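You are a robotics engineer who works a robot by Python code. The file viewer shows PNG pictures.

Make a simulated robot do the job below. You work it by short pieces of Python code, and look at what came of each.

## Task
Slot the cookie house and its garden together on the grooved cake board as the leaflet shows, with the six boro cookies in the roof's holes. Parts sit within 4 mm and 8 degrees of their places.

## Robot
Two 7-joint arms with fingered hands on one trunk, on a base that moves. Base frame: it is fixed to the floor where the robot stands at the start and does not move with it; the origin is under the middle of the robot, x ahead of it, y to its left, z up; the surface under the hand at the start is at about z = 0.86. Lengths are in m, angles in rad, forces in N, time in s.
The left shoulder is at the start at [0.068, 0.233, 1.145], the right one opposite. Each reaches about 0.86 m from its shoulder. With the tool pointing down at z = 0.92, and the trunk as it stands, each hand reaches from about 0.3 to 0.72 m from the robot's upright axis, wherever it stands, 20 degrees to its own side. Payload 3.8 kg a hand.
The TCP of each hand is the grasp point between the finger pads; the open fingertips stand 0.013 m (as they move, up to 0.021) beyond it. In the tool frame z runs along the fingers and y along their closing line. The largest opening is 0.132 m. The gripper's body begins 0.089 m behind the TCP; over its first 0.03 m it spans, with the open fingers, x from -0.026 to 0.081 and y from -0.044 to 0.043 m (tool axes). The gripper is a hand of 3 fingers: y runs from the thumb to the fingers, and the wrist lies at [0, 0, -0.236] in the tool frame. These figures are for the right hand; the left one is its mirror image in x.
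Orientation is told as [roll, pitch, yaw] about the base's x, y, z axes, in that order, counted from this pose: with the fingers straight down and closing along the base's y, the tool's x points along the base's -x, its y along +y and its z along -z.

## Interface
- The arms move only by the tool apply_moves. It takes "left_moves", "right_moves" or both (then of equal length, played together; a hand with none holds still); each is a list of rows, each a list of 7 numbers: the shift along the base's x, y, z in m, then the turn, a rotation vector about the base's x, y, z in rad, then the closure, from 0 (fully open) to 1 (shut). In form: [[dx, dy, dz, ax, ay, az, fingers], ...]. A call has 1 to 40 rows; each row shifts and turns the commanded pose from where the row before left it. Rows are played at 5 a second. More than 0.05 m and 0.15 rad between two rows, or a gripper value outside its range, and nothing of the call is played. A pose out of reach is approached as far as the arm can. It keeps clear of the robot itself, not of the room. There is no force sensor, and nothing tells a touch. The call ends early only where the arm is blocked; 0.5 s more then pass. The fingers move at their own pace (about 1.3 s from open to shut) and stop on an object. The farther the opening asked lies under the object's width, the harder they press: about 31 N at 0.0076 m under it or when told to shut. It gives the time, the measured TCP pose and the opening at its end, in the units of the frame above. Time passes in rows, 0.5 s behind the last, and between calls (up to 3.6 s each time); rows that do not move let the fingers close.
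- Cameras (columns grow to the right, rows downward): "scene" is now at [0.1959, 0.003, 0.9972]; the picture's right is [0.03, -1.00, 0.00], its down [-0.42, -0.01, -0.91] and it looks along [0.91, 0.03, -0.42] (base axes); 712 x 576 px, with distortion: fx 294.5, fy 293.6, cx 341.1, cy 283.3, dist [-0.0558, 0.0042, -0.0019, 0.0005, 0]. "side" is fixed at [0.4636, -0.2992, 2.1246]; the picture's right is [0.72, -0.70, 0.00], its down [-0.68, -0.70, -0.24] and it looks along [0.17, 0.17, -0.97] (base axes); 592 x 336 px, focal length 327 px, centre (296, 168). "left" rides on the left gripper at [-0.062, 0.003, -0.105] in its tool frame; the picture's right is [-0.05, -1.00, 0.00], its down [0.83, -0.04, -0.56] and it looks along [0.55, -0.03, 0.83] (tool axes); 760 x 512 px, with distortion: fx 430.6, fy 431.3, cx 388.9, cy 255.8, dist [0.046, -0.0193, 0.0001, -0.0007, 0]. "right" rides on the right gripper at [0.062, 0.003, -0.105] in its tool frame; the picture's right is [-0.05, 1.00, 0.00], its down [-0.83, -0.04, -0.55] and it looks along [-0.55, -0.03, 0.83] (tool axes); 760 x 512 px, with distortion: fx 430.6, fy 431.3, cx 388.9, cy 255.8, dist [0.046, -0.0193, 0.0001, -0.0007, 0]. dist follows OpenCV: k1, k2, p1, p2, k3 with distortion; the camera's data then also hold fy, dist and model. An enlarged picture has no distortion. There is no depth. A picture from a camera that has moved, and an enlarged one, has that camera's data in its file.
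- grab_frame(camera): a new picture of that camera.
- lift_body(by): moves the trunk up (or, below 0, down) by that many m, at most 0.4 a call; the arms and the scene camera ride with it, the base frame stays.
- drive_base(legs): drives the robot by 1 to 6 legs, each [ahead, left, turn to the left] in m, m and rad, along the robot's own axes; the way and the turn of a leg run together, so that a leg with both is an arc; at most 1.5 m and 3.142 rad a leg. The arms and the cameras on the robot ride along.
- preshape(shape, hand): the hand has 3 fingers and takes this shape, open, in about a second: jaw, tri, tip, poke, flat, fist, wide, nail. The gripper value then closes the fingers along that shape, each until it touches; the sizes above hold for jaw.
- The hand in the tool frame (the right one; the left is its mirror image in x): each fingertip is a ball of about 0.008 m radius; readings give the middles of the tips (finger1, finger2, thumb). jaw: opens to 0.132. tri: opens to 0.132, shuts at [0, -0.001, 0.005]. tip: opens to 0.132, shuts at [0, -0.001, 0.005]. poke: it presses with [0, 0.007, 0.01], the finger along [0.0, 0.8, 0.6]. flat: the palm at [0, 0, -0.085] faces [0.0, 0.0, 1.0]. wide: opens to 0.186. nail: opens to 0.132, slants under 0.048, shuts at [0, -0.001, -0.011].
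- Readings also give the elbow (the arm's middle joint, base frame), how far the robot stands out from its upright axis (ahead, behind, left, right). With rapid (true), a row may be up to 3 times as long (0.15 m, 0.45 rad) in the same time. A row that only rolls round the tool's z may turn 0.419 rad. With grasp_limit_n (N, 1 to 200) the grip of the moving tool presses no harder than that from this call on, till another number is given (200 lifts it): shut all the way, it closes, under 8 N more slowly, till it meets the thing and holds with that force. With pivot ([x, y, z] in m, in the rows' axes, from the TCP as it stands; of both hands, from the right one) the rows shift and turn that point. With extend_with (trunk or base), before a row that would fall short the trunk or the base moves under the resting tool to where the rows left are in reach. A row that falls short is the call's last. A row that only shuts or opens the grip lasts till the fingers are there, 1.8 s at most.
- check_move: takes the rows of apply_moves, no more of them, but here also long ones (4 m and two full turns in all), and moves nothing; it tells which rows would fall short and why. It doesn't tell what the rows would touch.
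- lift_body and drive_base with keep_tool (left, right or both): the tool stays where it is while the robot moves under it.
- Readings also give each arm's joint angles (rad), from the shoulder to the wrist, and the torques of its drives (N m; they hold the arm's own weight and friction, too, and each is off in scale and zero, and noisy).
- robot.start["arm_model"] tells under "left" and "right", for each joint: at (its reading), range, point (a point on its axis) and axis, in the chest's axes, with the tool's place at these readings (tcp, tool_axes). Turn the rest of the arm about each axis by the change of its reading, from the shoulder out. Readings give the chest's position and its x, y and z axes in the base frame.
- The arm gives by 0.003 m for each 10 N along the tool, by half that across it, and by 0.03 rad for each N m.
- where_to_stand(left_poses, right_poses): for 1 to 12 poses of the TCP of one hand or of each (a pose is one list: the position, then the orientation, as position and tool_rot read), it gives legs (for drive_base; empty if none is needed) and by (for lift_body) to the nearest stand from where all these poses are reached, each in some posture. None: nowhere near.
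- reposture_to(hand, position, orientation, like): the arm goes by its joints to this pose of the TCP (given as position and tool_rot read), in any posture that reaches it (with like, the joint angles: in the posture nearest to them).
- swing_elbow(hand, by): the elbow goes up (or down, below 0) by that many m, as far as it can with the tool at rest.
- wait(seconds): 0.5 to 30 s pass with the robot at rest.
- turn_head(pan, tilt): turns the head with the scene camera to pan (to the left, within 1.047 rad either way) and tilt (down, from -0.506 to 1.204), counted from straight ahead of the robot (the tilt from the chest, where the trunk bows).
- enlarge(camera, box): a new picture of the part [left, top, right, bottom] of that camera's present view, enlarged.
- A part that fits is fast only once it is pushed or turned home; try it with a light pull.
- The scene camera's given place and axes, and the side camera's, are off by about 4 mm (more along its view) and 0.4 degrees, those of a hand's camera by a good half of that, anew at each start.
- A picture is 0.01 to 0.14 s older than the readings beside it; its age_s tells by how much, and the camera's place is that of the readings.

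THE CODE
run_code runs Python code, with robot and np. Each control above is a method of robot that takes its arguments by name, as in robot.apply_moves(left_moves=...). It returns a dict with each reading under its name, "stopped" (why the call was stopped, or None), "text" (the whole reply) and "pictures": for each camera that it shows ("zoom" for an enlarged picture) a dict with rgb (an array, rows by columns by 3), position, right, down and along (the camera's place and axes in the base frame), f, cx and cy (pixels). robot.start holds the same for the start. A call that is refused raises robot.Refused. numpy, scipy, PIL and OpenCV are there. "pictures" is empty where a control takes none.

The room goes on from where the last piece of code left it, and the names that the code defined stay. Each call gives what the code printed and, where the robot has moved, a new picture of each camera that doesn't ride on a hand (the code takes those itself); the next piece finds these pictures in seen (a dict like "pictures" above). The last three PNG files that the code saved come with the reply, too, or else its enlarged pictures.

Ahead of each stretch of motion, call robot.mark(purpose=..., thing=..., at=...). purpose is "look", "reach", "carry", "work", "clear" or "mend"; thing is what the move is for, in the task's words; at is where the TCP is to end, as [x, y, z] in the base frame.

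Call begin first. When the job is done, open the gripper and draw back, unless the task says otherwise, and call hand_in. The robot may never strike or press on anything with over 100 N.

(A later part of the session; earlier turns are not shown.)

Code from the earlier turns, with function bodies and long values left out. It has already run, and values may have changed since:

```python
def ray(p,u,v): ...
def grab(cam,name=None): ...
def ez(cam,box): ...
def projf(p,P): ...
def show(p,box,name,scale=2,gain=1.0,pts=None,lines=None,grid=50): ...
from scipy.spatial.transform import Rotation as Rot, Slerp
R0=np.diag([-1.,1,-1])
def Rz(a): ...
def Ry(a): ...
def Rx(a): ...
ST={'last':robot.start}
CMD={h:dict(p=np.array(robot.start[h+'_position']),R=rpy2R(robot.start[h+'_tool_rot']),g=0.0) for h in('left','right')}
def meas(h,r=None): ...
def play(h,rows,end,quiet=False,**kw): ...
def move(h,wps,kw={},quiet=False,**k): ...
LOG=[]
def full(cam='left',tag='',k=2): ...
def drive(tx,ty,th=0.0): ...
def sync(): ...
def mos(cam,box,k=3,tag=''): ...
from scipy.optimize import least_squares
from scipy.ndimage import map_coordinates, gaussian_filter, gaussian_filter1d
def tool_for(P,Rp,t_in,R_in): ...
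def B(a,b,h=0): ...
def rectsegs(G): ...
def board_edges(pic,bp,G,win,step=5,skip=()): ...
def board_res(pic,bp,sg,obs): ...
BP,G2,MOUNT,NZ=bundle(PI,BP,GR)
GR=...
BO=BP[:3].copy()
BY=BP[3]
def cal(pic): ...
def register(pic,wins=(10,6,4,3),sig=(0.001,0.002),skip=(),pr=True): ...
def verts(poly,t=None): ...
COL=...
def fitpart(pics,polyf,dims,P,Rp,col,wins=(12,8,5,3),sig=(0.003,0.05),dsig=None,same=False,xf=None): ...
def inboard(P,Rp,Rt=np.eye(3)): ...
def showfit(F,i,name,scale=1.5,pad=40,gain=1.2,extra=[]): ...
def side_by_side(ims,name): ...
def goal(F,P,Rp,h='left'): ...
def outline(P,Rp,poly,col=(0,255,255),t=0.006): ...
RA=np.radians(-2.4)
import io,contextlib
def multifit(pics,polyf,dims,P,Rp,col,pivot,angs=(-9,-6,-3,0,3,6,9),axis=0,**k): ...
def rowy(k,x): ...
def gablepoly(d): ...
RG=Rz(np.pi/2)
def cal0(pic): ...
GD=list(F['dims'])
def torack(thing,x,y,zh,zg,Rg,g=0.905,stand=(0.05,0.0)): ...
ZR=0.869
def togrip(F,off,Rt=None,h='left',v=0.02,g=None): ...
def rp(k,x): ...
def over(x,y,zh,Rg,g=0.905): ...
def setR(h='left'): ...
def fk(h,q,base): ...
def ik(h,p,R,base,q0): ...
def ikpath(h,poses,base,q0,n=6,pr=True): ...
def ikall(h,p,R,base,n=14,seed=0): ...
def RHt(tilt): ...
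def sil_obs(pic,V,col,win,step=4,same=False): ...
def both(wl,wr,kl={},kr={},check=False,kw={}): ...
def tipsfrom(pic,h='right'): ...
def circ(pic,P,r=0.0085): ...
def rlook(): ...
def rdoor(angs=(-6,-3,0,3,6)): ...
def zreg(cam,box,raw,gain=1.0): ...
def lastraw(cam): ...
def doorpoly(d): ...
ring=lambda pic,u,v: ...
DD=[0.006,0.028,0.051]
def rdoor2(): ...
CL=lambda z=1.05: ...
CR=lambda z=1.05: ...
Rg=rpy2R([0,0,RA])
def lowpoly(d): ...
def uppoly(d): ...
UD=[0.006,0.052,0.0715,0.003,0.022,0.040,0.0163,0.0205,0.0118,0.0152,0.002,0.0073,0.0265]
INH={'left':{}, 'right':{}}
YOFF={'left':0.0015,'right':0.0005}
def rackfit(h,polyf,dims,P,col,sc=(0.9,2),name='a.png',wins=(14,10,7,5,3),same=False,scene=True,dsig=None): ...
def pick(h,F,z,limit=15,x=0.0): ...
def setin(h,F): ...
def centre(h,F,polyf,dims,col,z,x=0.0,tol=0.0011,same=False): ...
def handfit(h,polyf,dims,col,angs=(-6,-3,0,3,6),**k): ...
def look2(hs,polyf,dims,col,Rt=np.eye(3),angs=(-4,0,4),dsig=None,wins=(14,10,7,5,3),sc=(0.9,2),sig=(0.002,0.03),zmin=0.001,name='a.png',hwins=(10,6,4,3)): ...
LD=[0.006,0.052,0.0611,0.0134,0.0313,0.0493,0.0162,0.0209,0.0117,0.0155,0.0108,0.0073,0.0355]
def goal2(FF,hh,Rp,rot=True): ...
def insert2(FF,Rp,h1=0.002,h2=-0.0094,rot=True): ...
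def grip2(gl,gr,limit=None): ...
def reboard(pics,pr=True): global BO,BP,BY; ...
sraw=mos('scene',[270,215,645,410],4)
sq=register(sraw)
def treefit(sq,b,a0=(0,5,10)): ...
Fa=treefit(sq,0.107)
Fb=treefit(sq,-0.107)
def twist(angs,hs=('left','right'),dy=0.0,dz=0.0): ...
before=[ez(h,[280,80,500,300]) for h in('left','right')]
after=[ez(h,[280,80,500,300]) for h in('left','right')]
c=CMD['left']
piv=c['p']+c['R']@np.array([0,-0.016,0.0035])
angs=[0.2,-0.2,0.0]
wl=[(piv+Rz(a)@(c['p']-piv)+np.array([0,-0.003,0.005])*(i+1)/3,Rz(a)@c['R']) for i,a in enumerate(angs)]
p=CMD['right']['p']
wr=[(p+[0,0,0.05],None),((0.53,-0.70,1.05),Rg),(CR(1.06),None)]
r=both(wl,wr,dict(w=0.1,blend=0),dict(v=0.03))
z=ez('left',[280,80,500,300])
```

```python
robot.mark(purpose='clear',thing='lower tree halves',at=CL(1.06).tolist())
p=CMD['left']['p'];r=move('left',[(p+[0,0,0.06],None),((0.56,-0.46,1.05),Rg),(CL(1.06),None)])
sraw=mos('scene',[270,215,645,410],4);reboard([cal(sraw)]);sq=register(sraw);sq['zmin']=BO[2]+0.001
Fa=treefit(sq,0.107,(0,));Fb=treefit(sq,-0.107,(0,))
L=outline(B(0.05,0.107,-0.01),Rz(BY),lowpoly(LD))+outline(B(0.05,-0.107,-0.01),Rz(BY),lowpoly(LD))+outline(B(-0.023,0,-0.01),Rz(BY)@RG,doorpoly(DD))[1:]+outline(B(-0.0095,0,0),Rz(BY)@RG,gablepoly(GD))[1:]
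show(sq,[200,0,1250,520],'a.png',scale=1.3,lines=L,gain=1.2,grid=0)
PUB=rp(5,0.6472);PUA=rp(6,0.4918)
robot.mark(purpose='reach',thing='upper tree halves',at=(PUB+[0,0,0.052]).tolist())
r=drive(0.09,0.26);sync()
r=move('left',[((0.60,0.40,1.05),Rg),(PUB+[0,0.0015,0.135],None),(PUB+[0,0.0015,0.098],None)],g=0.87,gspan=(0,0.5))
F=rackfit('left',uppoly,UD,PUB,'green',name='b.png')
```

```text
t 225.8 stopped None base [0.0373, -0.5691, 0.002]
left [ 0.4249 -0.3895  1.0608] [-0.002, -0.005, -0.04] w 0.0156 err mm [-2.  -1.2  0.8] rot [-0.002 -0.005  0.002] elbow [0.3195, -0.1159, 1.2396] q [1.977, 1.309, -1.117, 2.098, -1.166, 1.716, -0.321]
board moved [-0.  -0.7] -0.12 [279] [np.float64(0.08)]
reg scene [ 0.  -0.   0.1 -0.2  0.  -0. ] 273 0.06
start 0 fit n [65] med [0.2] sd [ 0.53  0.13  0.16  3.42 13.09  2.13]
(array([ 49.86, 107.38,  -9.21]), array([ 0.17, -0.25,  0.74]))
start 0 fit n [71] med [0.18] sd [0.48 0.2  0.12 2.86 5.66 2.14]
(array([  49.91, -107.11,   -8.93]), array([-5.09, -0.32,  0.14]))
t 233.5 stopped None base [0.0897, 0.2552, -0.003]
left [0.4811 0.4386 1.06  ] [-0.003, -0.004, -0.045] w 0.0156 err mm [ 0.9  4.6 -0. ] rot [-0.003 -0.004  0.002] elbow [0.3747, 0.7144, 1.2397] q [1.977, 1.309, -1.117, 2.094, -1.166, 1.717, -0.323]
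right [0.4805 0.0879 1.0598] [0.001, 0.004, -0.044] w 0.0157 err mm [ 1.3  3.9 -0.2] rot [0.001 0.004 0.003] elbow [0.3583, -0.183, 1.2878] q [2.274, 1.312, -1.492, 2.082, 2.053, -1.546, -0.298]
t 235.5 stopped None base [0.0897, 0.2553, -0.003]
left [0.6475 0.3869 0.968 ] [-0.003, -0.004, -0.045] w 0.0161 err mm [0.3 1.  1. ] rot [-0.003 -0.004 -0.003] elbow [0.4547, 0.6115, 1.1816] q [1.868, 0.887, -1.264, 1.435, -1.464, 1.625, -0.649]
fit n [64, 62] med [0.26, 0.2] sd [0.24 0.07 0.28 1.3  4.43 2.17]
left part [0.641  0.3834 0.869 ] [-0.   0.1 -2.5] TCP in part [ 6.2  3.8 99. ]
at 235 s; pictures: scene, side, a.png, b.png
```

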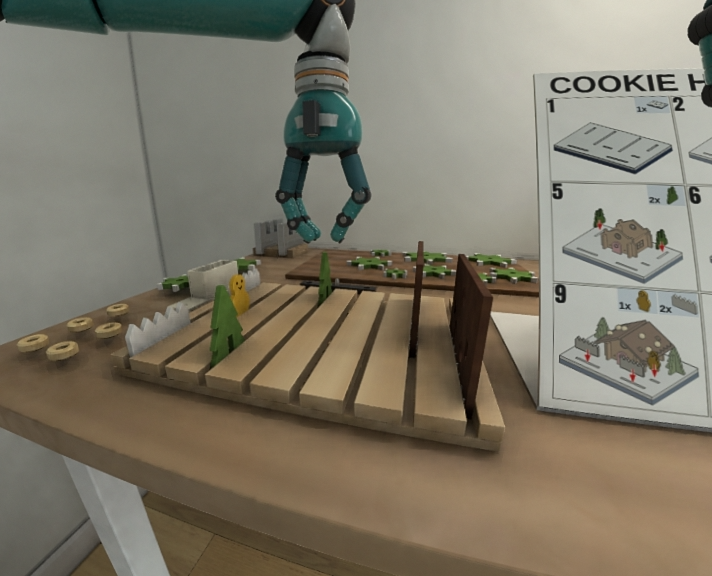

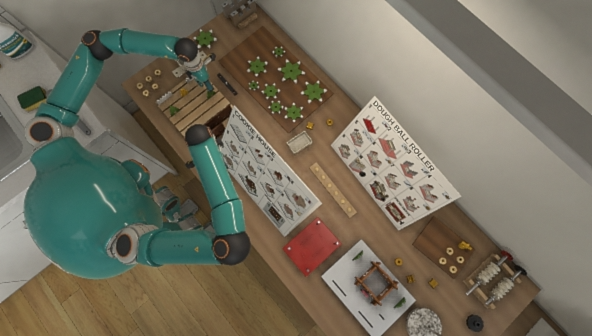

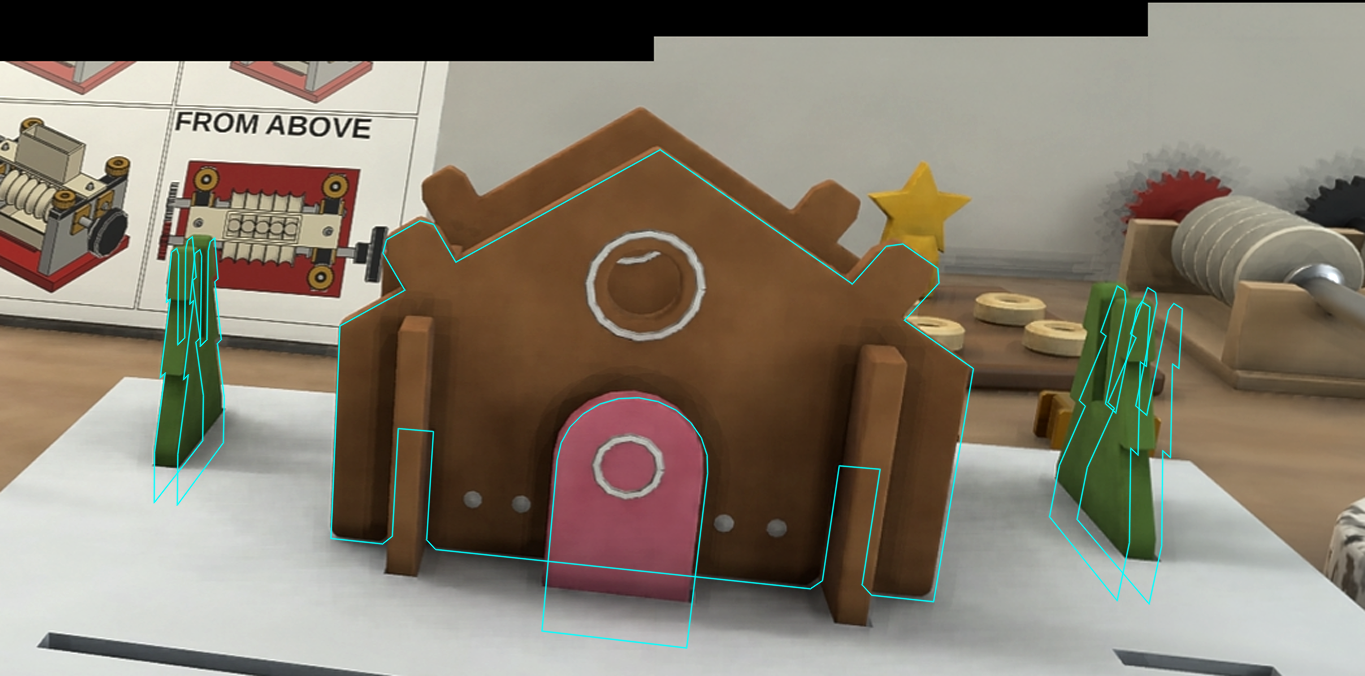

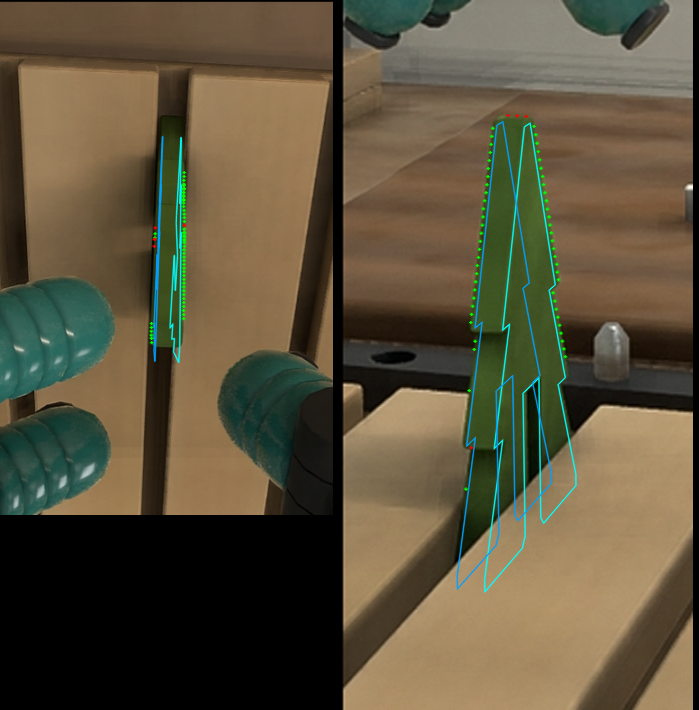

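```python
COL['green']=lambda c:c[1]>c[0]*1.05 and c[1]>c[2]*1.5
def shiftfit(pics,polyf,dims,P,Rp,col,dxs=(-0.004,-0.002,0,0.002,0.004),**k):
    best=None
    for dx in dxs:
        with contextlib.redirect_stdout(io.StringIO()) as so: F=fitpart(pics,polyf,dims,P+Rp[:,0]*dx,Rp,col,**k)
        sc=sum(np.sum(np.exp(-r**2/0.8)) for r in F['res'])
        print(dx,round(sc),F['P'])
        if best is None or sc>best[0]: best=(sc,F)
    return best[1]
pics=F['pics'];pics[0]['zmin']=None
F=shiftfit(pics,uppoly,UD,np.array([0.645,0.3833,0.869]),Rz(RA),'green',sig=(0.002,0.003),wins=(10,7,5,3))
p,R=meas('left');print('TCP in part',(F['R'].T@(p-F['P'])*1000).round(1))
side_by_side([showfit(F,0,None,2,pad=40),showfit(F,1,None,2,pad=30)],'a.png')
```

```text
-0.004 114 [0.641  0.3835 0.8692]
-0.002 117 [0.6409 0.3834 0.8692]
0 116 [0.641  0.3834 0.8692]
0.002 115 [0.641  0.3835 0.8692]
0.004 114 [0.641  0.3835 0.8692]
TCP in part [ 6.3  3.8 98.8]
at 235 s; pictures: a.png
```

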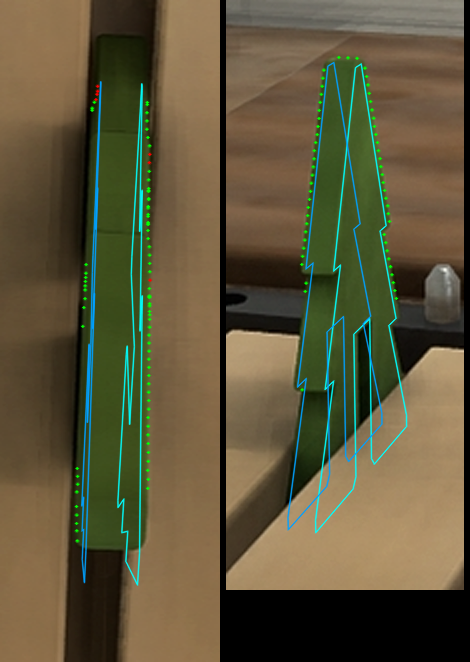

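```python
def cmask(im,col):
    c=im.astype(np.float32).transpose(2,0,1)
    return dict(green=(c[1]>c[0]*1.05)&(c[1]>c[2]*1.5)&(c[1]>18),yellow=(c[0]>c[2]*4)&(c[1]>c[2]*3)&(c[0]>50),white=(c.max(0)-c.min(0)<0.14*c.max(0))&(c.min(0)>60),
      dark=(c[0]>c[1]*1.42)&(c[0]>c[2]*1.45)&(c[0]>20))[col]
def rackfit2(h,polyf,dims,P,col,name='a.png',ends=(1,1),sc=1.2,same=False,hq=None):
    hq=hq or cal0(full(h));Rp=Rz(RA);P=np.array(P,float);P[2]=ZR;Q=np.array(polyf(dims));V0=np.c_[Q[:,0],np.zeros(len(Q)),Q[:,1]]@Rp.T
    m=cmask(gaussian_filter(hq['rgb'].astype(np.float32),(0.7,0.7,0)),col)
    for it in range(2):
        with contextlib.redirect_stdout(io.StringIO()): F=fitpart([hq],polyf,dims,P,Rp,col,sig=(0.002,0.0005),wins=(16,10,7,5,3) if it==0 else (5,3),same=same)
        P=P+Rp[:,1]*((F['P']-P)@Rp[:,1])
        uv=projf(hq,P+V0);i0,i1=uv[:,1].argmin(),uv[:,1].argmax();vs=np.arange(max(3,int(uv[i0,1])-45),min(int(uv[i1,1])+45,m.shape[0]-1))
        us=np.polyval(np.polyfit(uv[:,1],uv[:,0],1),vs);prof=np.array([m[v,int(u)-5:int(u)+6].mean() for v,u in zip(vs,us)])>0.5
        from scipy.ndimage import binary_closing,label
        lab,_=label(binary_closing(prof,np.ones(7)));k=np.bincount(lab)[1:].argmax()+1;v0,v1=vs[lab==k][[0,-1]]+[-0.5,0.5]
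        ds=[]
        for (i,v,use) in((i0,v0,ends[0]),(i1,v1,ends[1])):
            if use: X=P+V0[i]-0.0003*np.sign(Q[i,0])*Rp[:,0];ds.append(0.001*(v-projf(hq,X)[0,1])/(projf(hq,X+Rp[:,0]*0.001)[0,1]-projf(hq,X)[0,1]))
        P=P+Rp[:,0]*np.mean(ds)
    p,R=meas(h);print(h,'part',P,'ends',(np.array(ds)*1000).round(1),'TCP in part',(Rp.T@(p-P)*1000).round(1))
    F.update(P=P,R=Rp,V=[P+verts(polyf(dims))@Rp.T])
    if name: showfit(F,0,name,sc,pad=130)
    return F
F=rackfit2('left',uppoly,UD,[0.645,0.3833,0],'green')
```

```text
left part [0.6449 0.3834 0.869 ] ends [ 0.2 -0.2] TCP in part [ 2.5  3.6 99. ]
at 235 s; pictures: a.png
```

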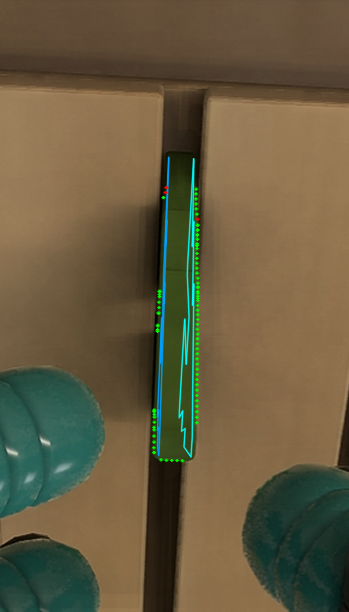

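```python
def centre2(h,F,polyf,dims,col,z,x=0.0,tol=0.0011,**k):
    r=togrip(F,(x,YOFF[h],z),h=h)
    G=rackfit2(h,polyf,dims,F['P'],col,name='b.png',sc=0.8,**k);p,R=meas(h);d=G['P']+G['R']@[x,YOFF[h],z]-p;d[2]=0
    return G,(d*0.8 if np.abs(d).max()>tol else np.zeros(3))
def closeon(h,G,d,g,limit):
    e=dict(CMD[h]);rows=([[*d,0,0,0,e['g']]] if np.any(d) else [])+[[0,0,0,0,0,0,g]];e['p']=e['p']+d;e['g']=g
    r=play(h,[[float(x) for x in q] for q in rows],e,grasp_limit_n=limit);print(r[h+'_fingertips']);setin(h,G);return r
G,d=centre2('left',F,uppoly,UD,'green',0.0512,ends=(1,0))
print(d)
if np.abs(d).max()<0.003:
    r=closeon('left',G,d,0.9735,8)
    p=CMD['left']['p'];r=move('left',[(p+[0,0,0.02],None)],v=0.012);print(r['left_fingertips'])
    side_by_side([show(ez('left',[280,80,500,300]),[130,0,630,512],None,scale=1,gain=1.3,grid=0),show(ez('scene',[265,205,384,301]),[100,0,612,577],None,scale=1,gain=1.3,grid=0)],'a.png')
```

```text
t 236.8 stopped None base [0.0897, 0.2553, -0.003]
left [0.6445 0.3844 0.9198] [-0.003, -0.004, -0.045] w 0.0161 err mm [-0.1  0.5  0.6] rot [-0.003 -0.004 -0.003] elbow [0.4535, 0.6166, 1.1597] q [1.792, 0.871, -1.29, 1.466, -1.518, 1.548, -0.63]
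left part [0.6445 0.3843 0.869 ] ends [-0.] TCP in part [ 0.   0.1 50.8]
[0.     0.0011 0.    ]
t 238.1 stopped None base [0.0898, 0.2553, -0.003]
left [0.6449 0.3856 0.9197] [-0.003, -0.004, -0.045] w 0.0034 err mm [0.3 0.6 0.5] rot [-0.003 -0.004 -0.003] elbow [0.4573, 0.6202, 1.1608] q [1.792, 0.876, -1.29, 1.466, -1.518, 1.548, -0.632]
[[-0.0121, 0.0102, 0.004], [0.013, 0.0108, 0.0051], [0.0004, -0.0089, 0.0037]]
t 239.4 stopped None base [0.0898, 0.2553, -0.003]
left [0.6446 0.3859 0.9402] [-0.003, -0.004, -0.045] w 0.0034 err mm [-0.   0.9  1. ] rot [-0.003 -0.004 -0.003] elbow [0.4568, 0.6179, 1.1676] q [1.82, 0.883, -1.274, 1.463, -1.496, 1.581, -0.634]
[[-0.0118, 0.0115, 0.0045], [0.013, 0.0108, 0.0051], [0.0004, -0.0089, 0.0037]]
at 239 s; pictures: scene, side, b.png, a.png
```

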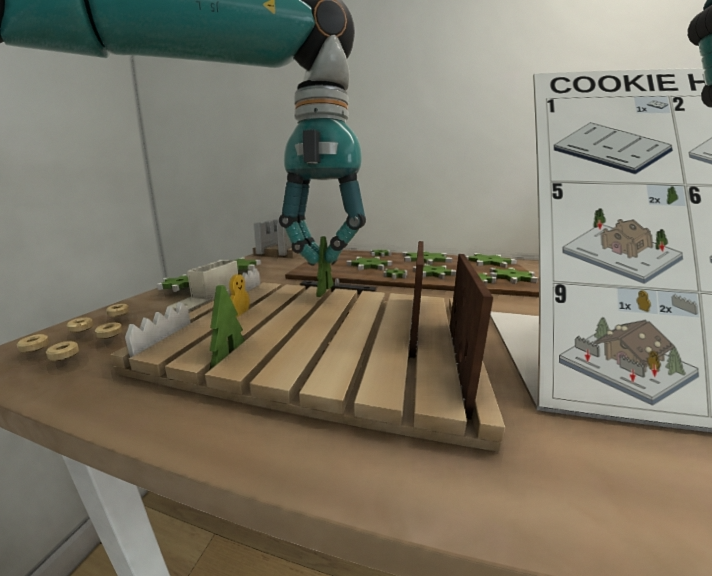

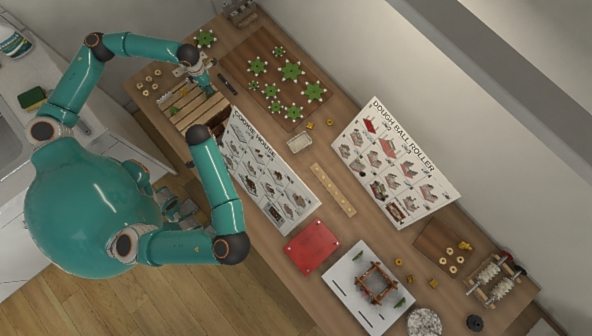

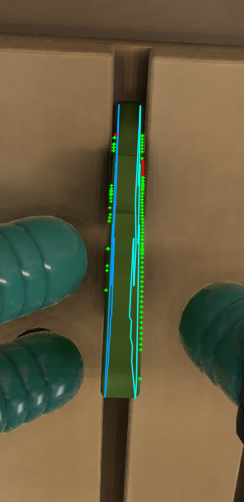

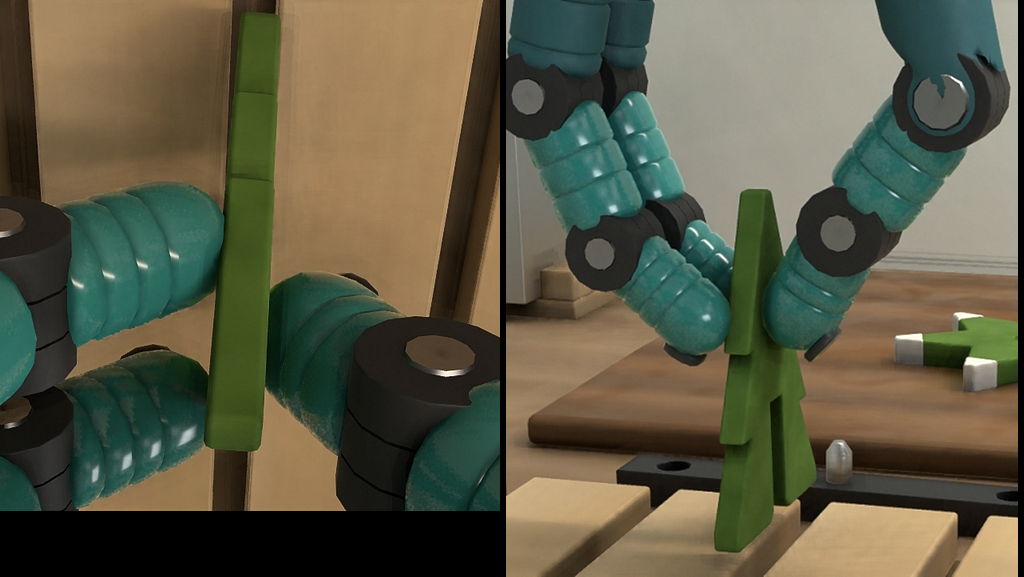

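```python
MNT={}
for h in('left','right'):
    Q=[q for q in LOG if q['cam']==h];cs=[];Ms=[]
    for q in Q:
        p,R=meas(h,q['state']);cs.append(R.T@(q['position']-p));Ms.append(R.T@np.stack([q['right'],q['down'],q['along']],1))
    cs=np.array(cs);MNT[h]=(np.median(cs,0),Rot.from_matrix(np.array(Ms)).mean().as_matrix());print(h,MNT[h][0],(cs.std(0)*1000).round(2),(np.abs(cs-MNT[h][0]).max(0)*1000).round(1))
def toolpose(h):
    q=grab(h);M=np.stack([q['right'],q['down'],q['along']],1);R=Rot.from_matrix(M@MNT[h][1].T).as_matrix();return q['position']-R@MNT[h][0],R
_meas=meas
def meas(h,r=None):
    return _meas(h,r) if r is not None else toolpose(h)
robot.mark(purpose='reach',thing='near upper tree half',at=(PUA+[0,0,0.051]).tolist())
p=CMD['left']['p']
wl=[(p+[0,0,0.09],None),((0.62,0.50,1.05),None),((0.60,0.59,1.05),None)]
wr=[((0.46,0.26,1.06),Rg),(PUA+[0,0.0005,0.16],None),(PUA+[0,0.0005,0.10],None)]
r=both(wl,wr,{},dict(g=0.87,gspan=(0,0.5),n=15))
FA=rackfit2('right',uppoly,UD,PUA,'green')
```

```text
left [-0.0612  0.003  -0.1041] [0.88 1.13 0.76] [2.  2.3 1.9]
right [ 0.0624  0.0037 -0.1048] [0.51 0.98 1.43] [1.1 1.9 2.6]
t 242.9 stopped None base [0.0898, 0.2554, -0.003]
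left [0.5993 0.5901 1.0511] [-0.003, -0.004, -0.045] w 0.0038 err mm [-0.7  0.1  1.1] rot [-0.003 -0.004 -0.003] elbow [0.3509, 0.7446, 1.2222] q [1.834, 1.41, -1.162, 1.593, -1.342, 1.766, -0.972]
right [0.4916 0.4329 0.9675] [0.001, 0.006, -0.044] w 0.0176 err mm [-0.2  2.7 -1.5] rot [ 0.001  0.006 -0.002] elbow [0.4398, 0.1439, 1.2493] q [2.281, 0.216, -1.548, 1.281, 1.981, -1.384, -0.049]
right part [0.4926 0.4307 0.869 ] ends [ 1.1 -1.1] TCP in part [-1.4  0.8 99.4]
at 243 s; pictures: scene, side, a.png
```

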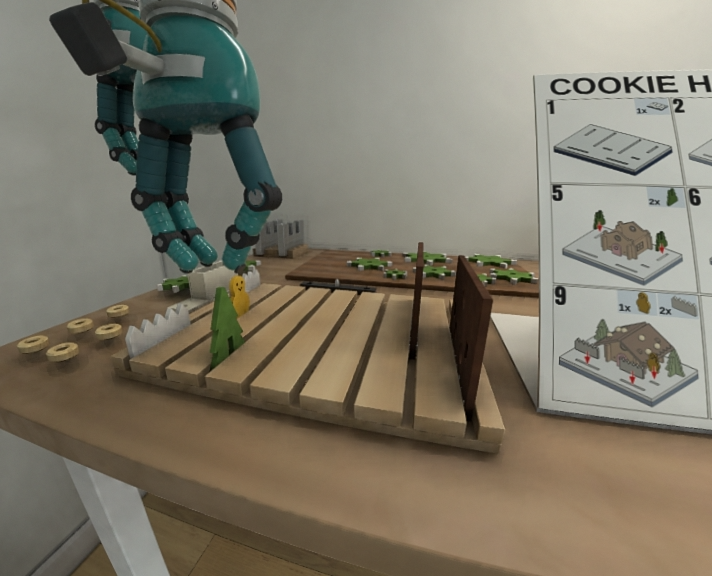

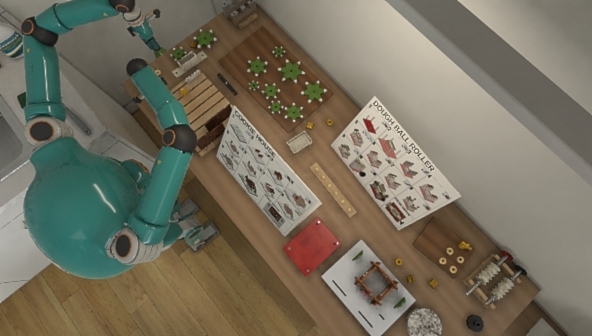

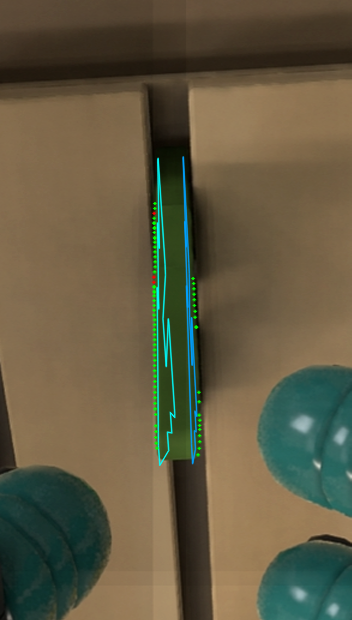

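```python
rr=robot.grab_frame(camera='right');print([k for k in rr if k!='text'])
def tipfit(h,hq,p,R,tips):
    """centres of the fingertip balls in the tool frame, x known, from their outer arcs"""
    im=gaussian_filter(hq['rgb'].astype(np.float32),(0.7,0.7,0));teal=(im[...,1]+im[...,2])/2-im[...,0];out=[]
    for k,t in enumerate(np.array(tips)):
        rad=0.0080 if k<2 else 0.0085;X=p+R@t;c=projf(hq,X)[0];d=np.linalg.norm(X-hq['position']);rp_=rad*hq['f']/d
        inward=np.sign(projf(hq,p+R@[t[0],0,t[2]])[0,0]-c[0]);pts=[]
        for a in np.radians(np.linspace(-15,80,20)):
            n=np.array([inward*np.cos(a),-np.sin(a)]);ss=np.arange(rp_*0.5,rp_*1.5,0.5);xy=c+ss[:,None]*n
            g=gaussian_filter1d(map_coordinates(teal,[xy[:,1],xy[:,0]],order=1),2,order=1);pts.append(xy[g.argmin()])
        D=ray(hq,*np.array(pts).T)
        f=lambda x:(np.linalg.norm(np.cross(D,p+R@np.array([[-0.012,0.012,0][k]*(1 if h=='left' else -1),x[0],x[1]])-hq['position']),axis=1)-rad)*1e4
        out.append(least_squares(f,t[1:],loss='cauchy',x_scale=0.001).x)
    return np.array(out)
p,R=meas('right');o=tipfit('right',FA['pics'][0],p,R,ST['last']['right_fingertips']);print(o*1000,ST['last']['right_fingertips'])
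for q in [q for q in LOG if q.get('tag') in('rack0','rack1')]:
    M=np.stack([q['right'],q['down'],q['along']],1);R=M@MNT['left'][1].T;p=q['position']-R@MNT['left'][0]
    print(tipfit('left',cal0(q),p,R,q['state']['left_fingertips']).ravel()*1000,q['state']['left_fingertips'])
```

```text
['stopped', 'taken', 'pictures']
[[ 17.4327   4.815 ]
 [ 17.1638   6.1302]
 [-16.8419   5.3361]] [[0.0126, 0.0161, 0.0054], [-0.0115, 0.0156, 0.0048], [0.0003, -0.0183, 0.0046]]
[ 18.2487  -1.4043  18.6593   1.9743 -20.9601   0.5866] [[-0.0122, 0.0193, 0.0057], [0.012, 0.0196, 0.0054], [-0.0005, -0.0208, 0.0037]]
[ 12.5032  -1.3807  12.7723   1.893  -15.2676   0.2469] [[-0.0123, 0.0137, 0.0054], [0.0116, 0.0141, 0.0049], [0.0, -0.0144, 0.0036]]
at 243 s; pictures: none, as the robot has not moved
```

```python
YOFF={'left':0.0013,'right':-0.0003}
G,d=centre2('right',FA,uppoly,UD,'green',0.0512,ends=(1,0))
print(d)
if np.abs(d).max()<0.003:
    r=closeon('right',G,d,0.9735,8)
    p=CMD['right']['p'];r=move('right',[(p+[0,0,0.02],None)],v=0.012);print(r['right_fingertips'])
    side_by_side([show(ez('right',[280,80,500,300]),[130,0,630,512],None,scale=1,gain=1.3,grid=0),show(ez('scene',[150,240,300,370]),[100,0,612,577],None,scale=1,gain=1.3,grid=0)],'a.png')
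```

```text
t 244.4 stopped None base [0.0898, 0.2553, -0.003]
right [0.4929 0.4306 0.9212] [0.002, 0.004, -0.043] w 0.0176 err mm [-0.3  1.6  0.4] rot [ 0.002  0.004 -0.001] elbow [0.4452, 0.1423, 1.2271] q [2.241, 0.195, -1.618, 1.307, 1.95, -1.297, -0.031]
right part [0.492  0.4315 0.869 ] ends [0.2] TCP in part [ 0.4 -1.4 51.6]
[-0.0003  0.0009  0.    ]
t 245.9 stopped None base [0.0898, 0.2553, -0.003]
right [0.4918 0.4324 0.9217] [0.002, 0.006, -0.041] w 0.0061 err mm [-1.1  2.5  0.9] rot [0.002 0.006 0.001] elbow [0.4449, 0.1446, 1.226] q [2.239, 0.19, -1.616, 1.299, 1.95, -1.299, -0.035]
[[0.012, 0.0093, 0.0036], [-0.0119, 0.009, 0.0052], [0.0005, -0.0099, 0.0033]]
t 247.2 stopped None base [0.0898, 0.2553, -0.003]
right [0.4939 0.4315 0.9416] [0.002, 0.003, -0.043] w 0.0061 err mm [1.  1.6 0.8] rot [ 0.002  0.003 -0.001] elbow [0.4411, 0.1432, 1.2376] q [2.264, 0.204, -1.588, 1.297, 1.965, -1.333, -0.038]
[[0.0122, 0.0092, 0.005], [-0.0119, 0.009, 0.0052], [0.0005, -0.0099, 0.0033]]
at 247 s; pictures: scene, side, b.png, a.png
```

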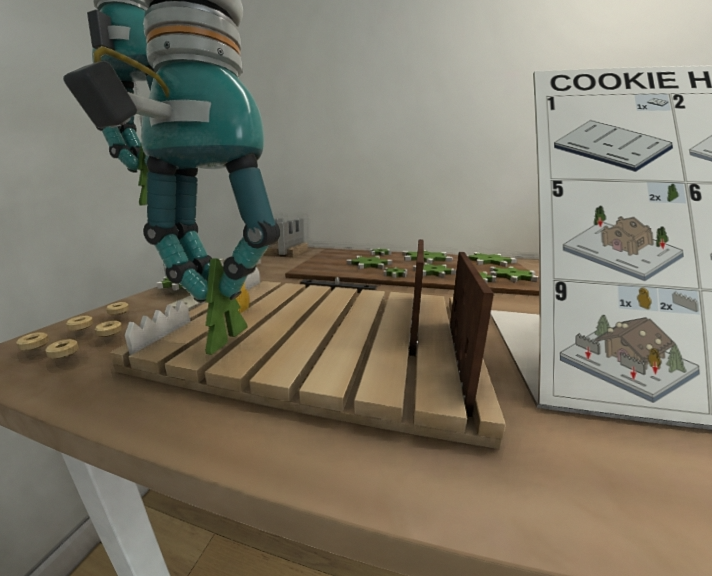

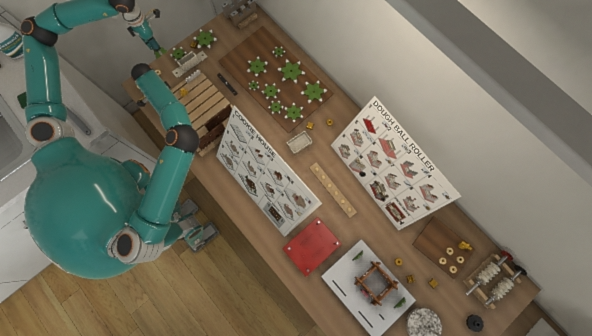

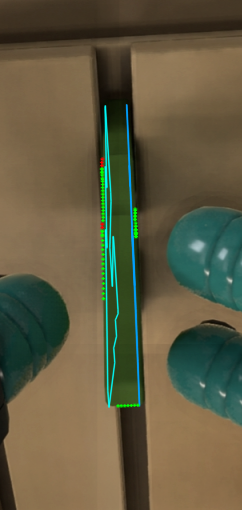

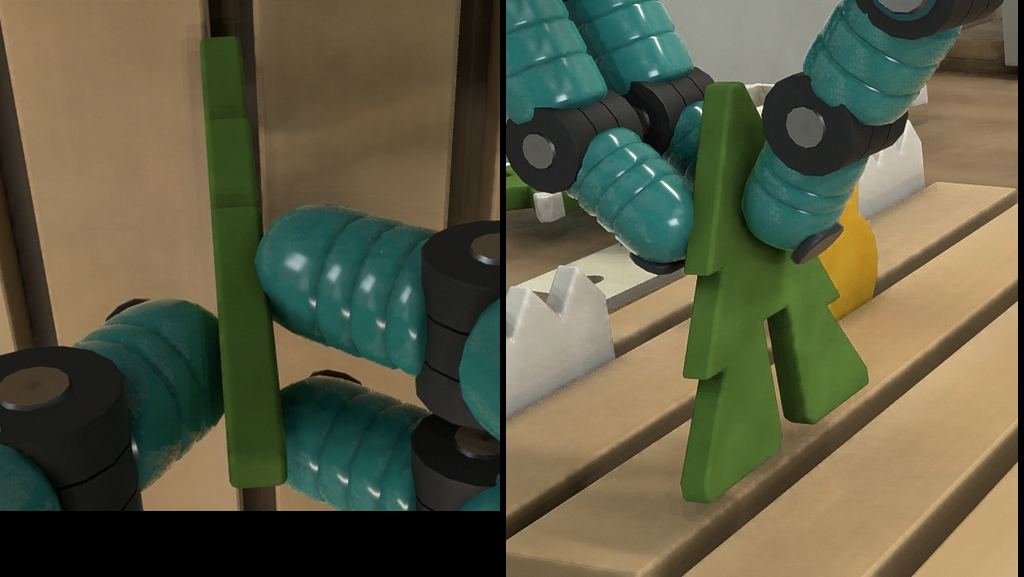

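```python
robot.mark(purpose='carry',thing='upper tree halves',at=B(0.05,-0.107,0.063).tolist())
p=CMD['right']['p']
r=both([((0.60,0.59,1.06),None),((0.54,0.55,1.06),None),(CL(1.06),None)],[((p[0],p[1],1.05),None),((0.46,0.31,1.07),None),(CR(1.07),None)],dict(n=14),dict(n=14))
r=drive(0.03,-0.579);sync()
RT={'left':Rz(np.pi/2),'right':Rz(-np.pi/2)}
TG={'left':(0.05,0.107),'right':(0.05,-0.1045)}
pl,Rl=tool_for(B(*TG['left'],0.062),Rz(BY)@RT['left'],INH['left']['t'],INH['left']['R']);pr,Rr=tool_for(B(*TG['right'],0.062),Rz(BY)@RT['right'],INH['right']['t'],INH['right']['R'])
r=both([((0.53,-0.455,1.06),Rz(0.9)@R0),((pl[0],pl[1],1.045),Rl),(pl,None)],[((0.52,-0.70,1.07),Rz(-1.0)@R0),((pr[0],pr[1],1.05),Rr),(pr,None)],dict(w=0.14),dict(w=0.14))
MOUNT['right']=np.array([0.0,-0.003,0.002,0.004,0.001,0.0])
FF=look2(('left','right'),uppoly,UD,'green',RT,angs=(-8,-4,0,4,8),hwins=(20,14,10,6,4,3),dsig=[1e-6,1e-6]+[0.0005]*9+[0.0002,0.0005]);print(FF['left']['dims']*1000,FF['right']['dims']*1000)
```

```text
t 250.5 stopped None base [0.0897, 0.2554, -0.003]
left [0.479  0.4336 1.0591] [-0.002, -0.004, -0.045] w 0.0036 err mm [-1.3 -0.5 -0.9] rot [-0.002 -0.004 -0.003] elbow [0.3738, 0.7123, 1.2432] q [1.984, 1.295, -1.131, 2.096, -1.168, 1.709, -0.312]
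right [0.479  0.0859 1.07  ] [0.004, 0.005, -0.043] w 0.0059 err mm [-0.3  1.8  0. ] rot [ 0.004  0.005 -0.001] elbow [0.351, -0.1841, 1.2906] q [2.276, 1.325, -1.475, 2.072, 2.066, -1.569, -0.309]
t 258.2 stopped None base [0.0279, -0.5762, -0.003]
left [ 0.4225 -0.3999  1.0591] [-0.003, -0.003, -0.042] w 0.0036 err mm [ 4.  -2.4 -0.9] rot [-0.003 -0.003 -0.   ] elbow [0.3152, -0.1228, 1.2458] q [1.984, 1.297, -1.131, 2.096, -1.168, 1.709, -0.312]
right [ 0.4201 -0.7484  1.0688] [0.002, 0.005, -0.043] w 0.0053 err mm [ 2.6 -0.9 -1.2] rot [ 0.002  0.005 -0.001] elbow [0.2935, -1.0192, 1.2932] q [2.278, 1.323, -1.475, 2.072, 2.066, -1.571, -0.309]
t 261.8 stopped None base [0.0278, -0.5763, -0.003]
left [ 0.6128 -0.4728  1.0003] [-0.005, -0.007, 1.508] w 0.0036 err mm [ 0.8  0.3 -0.4] rot [ 0.003 -0.002 -0.002] elbow [0.3991, -0.2621, 1.2215] q [2.033, 0.791, -1.429, 1.236, -1.34, 1.592, 0.822]
right [ 0.6026 -0.687   1.0021] [0.01, 0.005, -1.63] w 0.0053 err mm [ 1.4 -1.6  0.9] rot [-0.    -0.009 -0.002] elbow [0.3835, -0.8949, 1.2683] q [2.201, 0.834, -1.731, 1.307, 2.016, -1.419, 0.908]
reg scene [-0.3 -0.  -0.6  0.8  0.5 -0.2] 281 0.09
reg left [ 0.6 -0.6  0.8  0.4 -0.3 -0.4] 134 0.12
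start 0 fit n [150, 157] med [0.22, 0.16] sd [0.02 0.03 0.04 1.41 0.72 0.91]
left in board [ 48.3  114.94  61.18] [ 4.48 -2.26 -3.81] pred [ 48.9  107.9   61.39] [ 0.18 -0.21 -0.13]
reg right [-0.6 -0.6 -1.2 -0.8 -0.6 -0.5] 114 0.1
start -8 fit n [171, 222] med [0.3, 0.11] sd [0.02 0.02 0.02 0.71 0.49 1.06]
right in board [  46.47 -104.58   61.79] [ 0.31  3.09 -0.1 ] pred [  49.66 -107.32   61.19] [ 0.19 -0.41 -0.1 ]
[ 5.9998 52.     70.8714  3.7683 22.0397 39.9854 15.5676 20.6858 11.7362 12.4127  2.8631  7.9133 26.5365] [ 5.9998 52.     71.5234  3.8486 22.0812 40.0372 15.8391 20.8913 11.8731 15.9218  2.1084  7.354  26.6068]
at 262 s; pictures: scene, side, a.png
```

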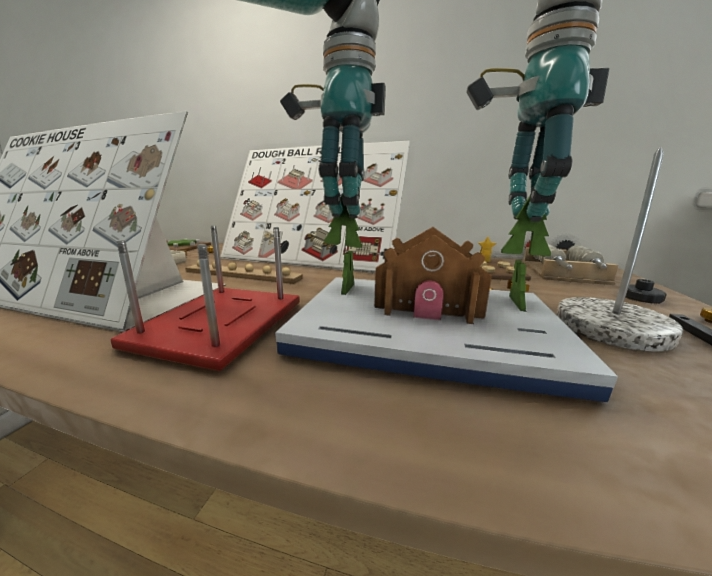

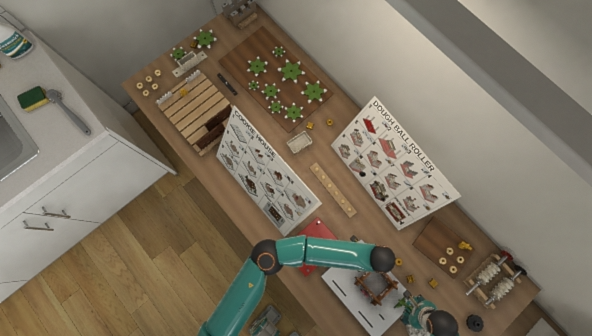

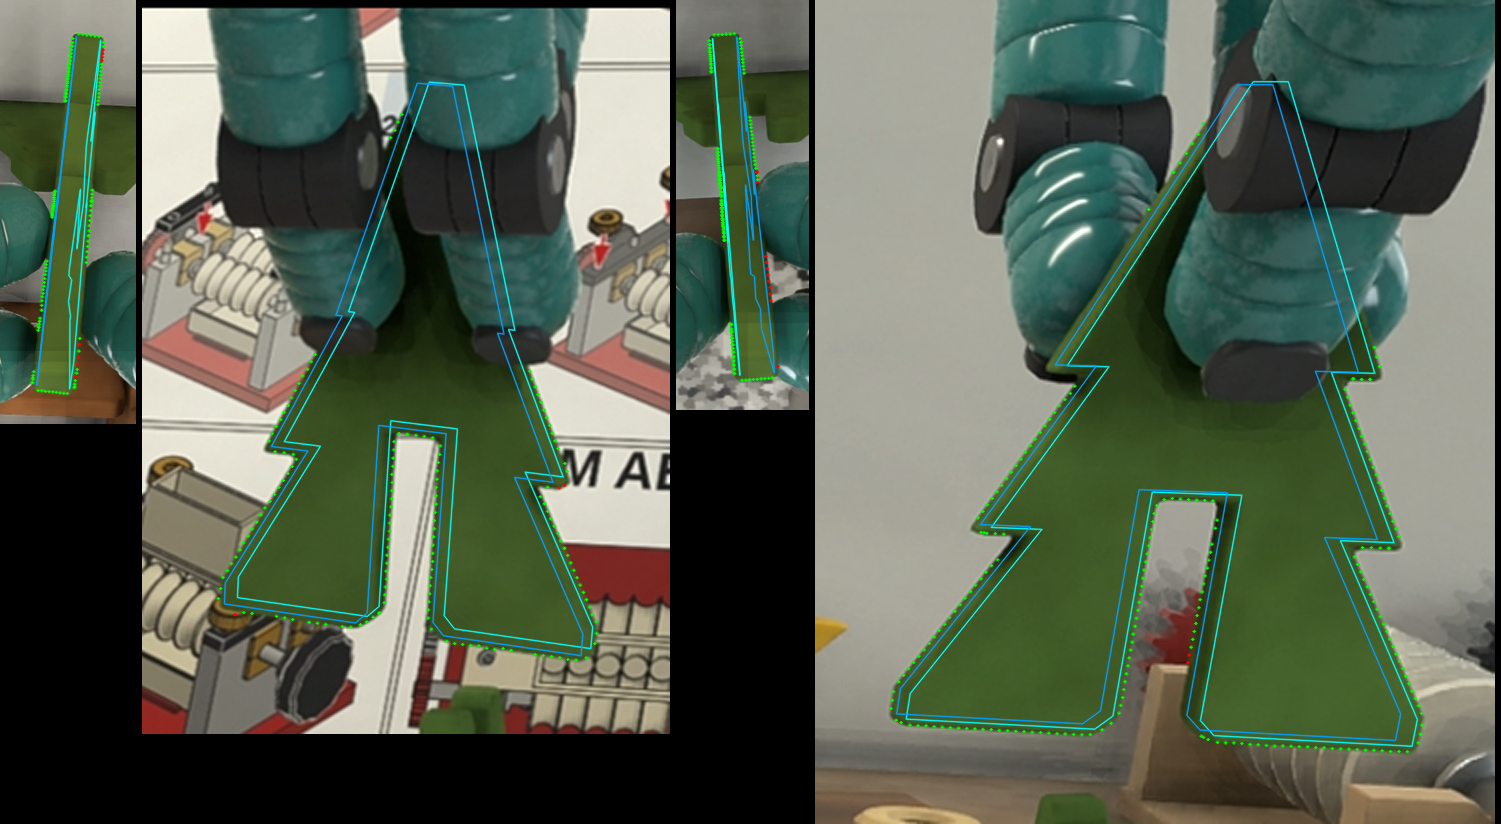

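```python
UD=list(FF['right']['dims']);F=FF['left']
FF['left']=multifit(F['pics'],uppoly,UD,F['P'],F['R'],'green',F['P']+[0,0,0.046],(-3,0,3),0,wins=(10,7,5,3),sig=(0.002,0.03));setin('left',FF['left']);print(inboard(FF['left']['P'],FF['left']['R'],RT['left']))
for h,b,a0 in(('left',0.107,0),('right',-0.107,-5)):
    Rp=Rz(BY)@Rx(np.radians(a0));G=fitpart(FF[h]['pics'],lowpoly,LD,B(0.05,b,-0.0095),Rp,'green',wins=(7,5,3),sig=(0.0005,0.02));print(h,'lower',inboard(G['P'],G['R']))
RP={h:Rz(BY)@RT[h] for h in RT}
g=goal2(FF,0.056,RP);k=dict(v=0.006,w=0.03,blend=0.001)
r=both([g['left'],(g['left'][0]-[0,0,0.023],None)],[g['right'],(g['right'][0]-[0,0,0.023],None)],k,k)
FF=look2(('left','right'),uppoly,UD,'green',RT,angs=(-3,0,3),sc=(0.9,1.2))
```

```text
start 3 fit n [163, 152] med [0.31, 0.54] sd [0.02 0.03 0.03 0.77 0.57 0.86]
(array([ 48.29, 114.9 ,  61.09]), array([ 4.63, -2.24, -3.81]))
fit n [62, 80] med [0.41, 0.19] sd [0.08 0.06 0.06 1.36 2.4  1.48]
left lower (array([ 50.02, 107.43,  -9.29]), array([0.1 , 0.02, 0.51]))
fit n [69, 80] med [0.33, 0.23] sd [0.1  0.05 0.06 1.17 2.06 1.45]
right lower (array([  50.35, -107.27,   -9.14]), array([-4.95,  0.17,  0.21]))
t 264.1 stopped None base [0.0279, -0.5763, -0.003]
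left [ 0.6147 -0.477   0.9727] [0.04, 0.068, 1.573] w 0.0036 err mm [-1.1 -0.  -0.3] rot [ 0.007  0.002 -0.005] elbow [0.4044, -0.2596, 1.2025] q [1.967, 0.778, -1.412, 1.187, -1.307, 1.545, 0.829]
right [ 0.6015 -0.6858  0.9723] [0.058, 0.004, -1.628] w 0.0062 err mm [-0.4 -0.7 -0.2] rot [ 0.005 -0.004 -0.001] elbow [0.3852, -0.8967, 1.2595] q [2.168, 0.846, -1.745, 1.391, 1.941, -1.328, 0.97]
reg scene [-0.1 -0.   0.2 -0.1  0.5  0.1] 278 0.09
reg left [ 2.2 -0.3 -0.7 -0.9 -0.2 -0.4] 133 0.17
start 0 fit n [151, 82] med [0.22, 0.44] sd [0.02 0.04 0.05 0.87 0.64 0.88]
left in board [ 51.03 107.46  34.95] [ 0.15 -0.01 -0.47] pred [ 49.42 106.75  33.43] [ 0.22  0.15 -0.25]
reg right [ 0.6  1.5 -0.8  0.4 -0.  -0.3] 114 0.16
start -3 fit n [107, 146] med [0.24, 0.25] sd [0.02 0.02 0.02 0.64 0.54 1.13]
right in board [  50.15 -104.76   34.11] [-0.87 -0.63 -2.28] pred [  48.86 -102.12   33.06] [ 0.04  0.27 -0.1 ]
at 264 s; pictures: scene, side, a.png
```

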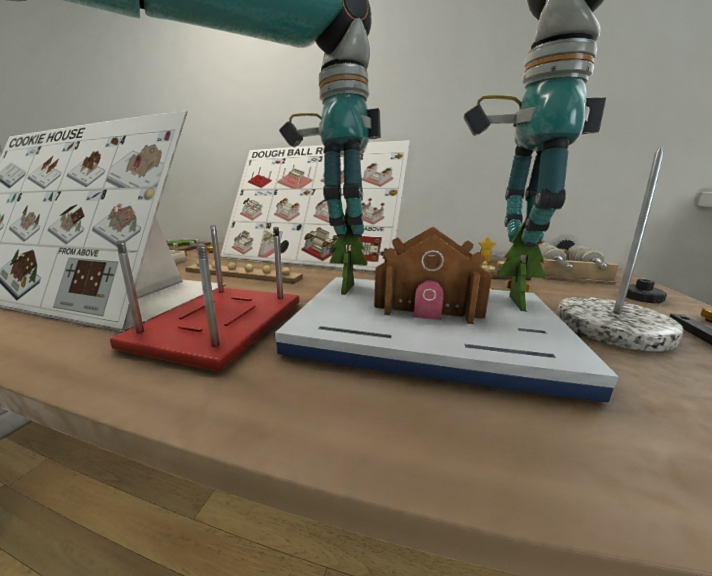

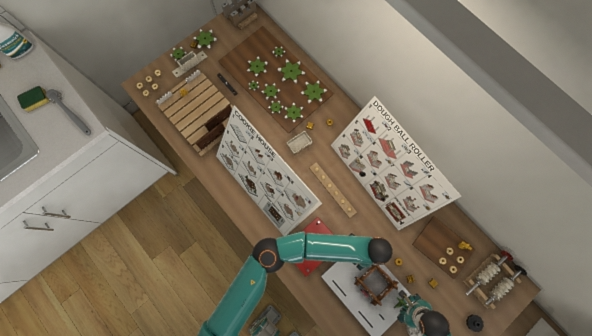

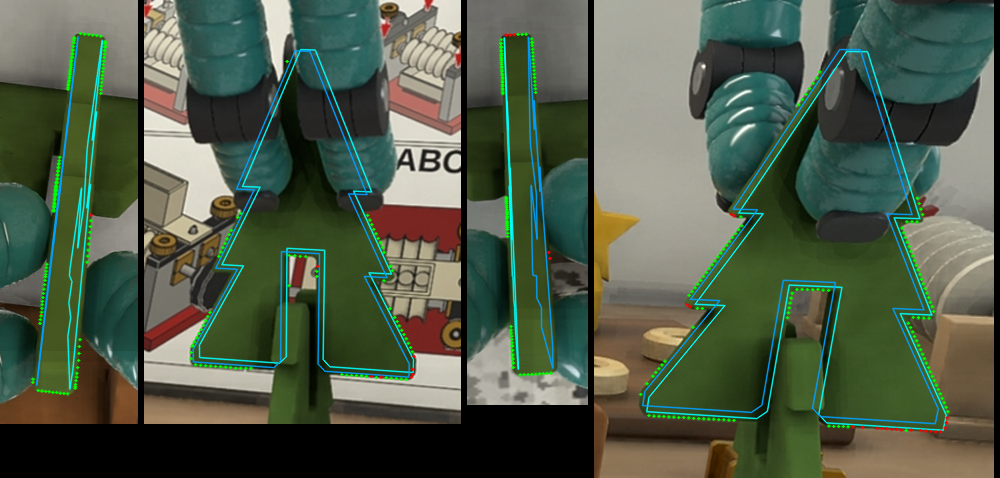

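```python
k=dict(v=0.004,w=0.02,blend=0.002)
wl=[goal(FF['left'],B(0.0501,0.1074,0.029),RP['left'],'left'),goal(FF['left'],B(0.0501,0.1074,0.015),RP['left'],'left')]
wr=[goal(FF['right'],B(0.0503,-0.1047,0.023),RP['right'],'right'),goal(FF['right'],B(0.0503,-0.1068,0.015),RP['right'],'right')]
r=both(wl,wr,k,k)
FF=look2(('left','right'),uppoly,UD,'green',RT,angs=(0,),sc=(0.7,1.2))
```

```text
t 266.0 stopped None base [0.0279, -0.5763, -0.003]
left [ 0.6142 -0.4769  0.9535] [0.038, 0.079, 1.582] w 0.0036 err mm [-0.8 -0.1  0.5] rot [-0.001 -0.001 -0.004] elbow [0.4036, -0.2542, 1.1926] q [1.939, 0.785, -1.417, 1.213, -1.321, 1.506, 0.846]
right [ 0.6022 -0.6874  0.9552] [0.04, 0.023, -1.59] w 0.0061 err mm [-0.3  0.5  1.8] rot [ 0.008  0.004 -0.003] elbow [0.3875, -0.9031, 1.2484] q [2.15, 0.85, -1.768, 1.391, 1.957, -1.288, 0.913]
reg scene [0.  0.  0.1 0.1 0.3 0.2] 275 0.08
reg left [ 2.2  0.5  0.8  0.9 -0.9  0.4] 111 0.18
start 0 fit n [117, 58] med [0.34, 0.45] sd [0.02 0.07 0.04 1.27 0.7  0.95]
left in board [ 50.4  106.52  15.11] [-0.4   0.14  0.4 ] pred [ 50.48 107.82  15.71] [-0.43 -0.13  0.1 ]
reg right [ 0.1  1.2 -0.3  0.1 -0.4  0.3] 107 0.18
start 0 fit n [96, 82] med [0.4, 0.16] sd [0.06 0.03 0.03 0.74 1.1  2.41]
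right in board [  50.68 -105.01   15.94] [ 1.5  -0.18 -0.63] pred [  50.89 -106.2    16.55] [ 0.19  0.22 -0.01]
at 266 s; pictures: scene, side, a.png
```

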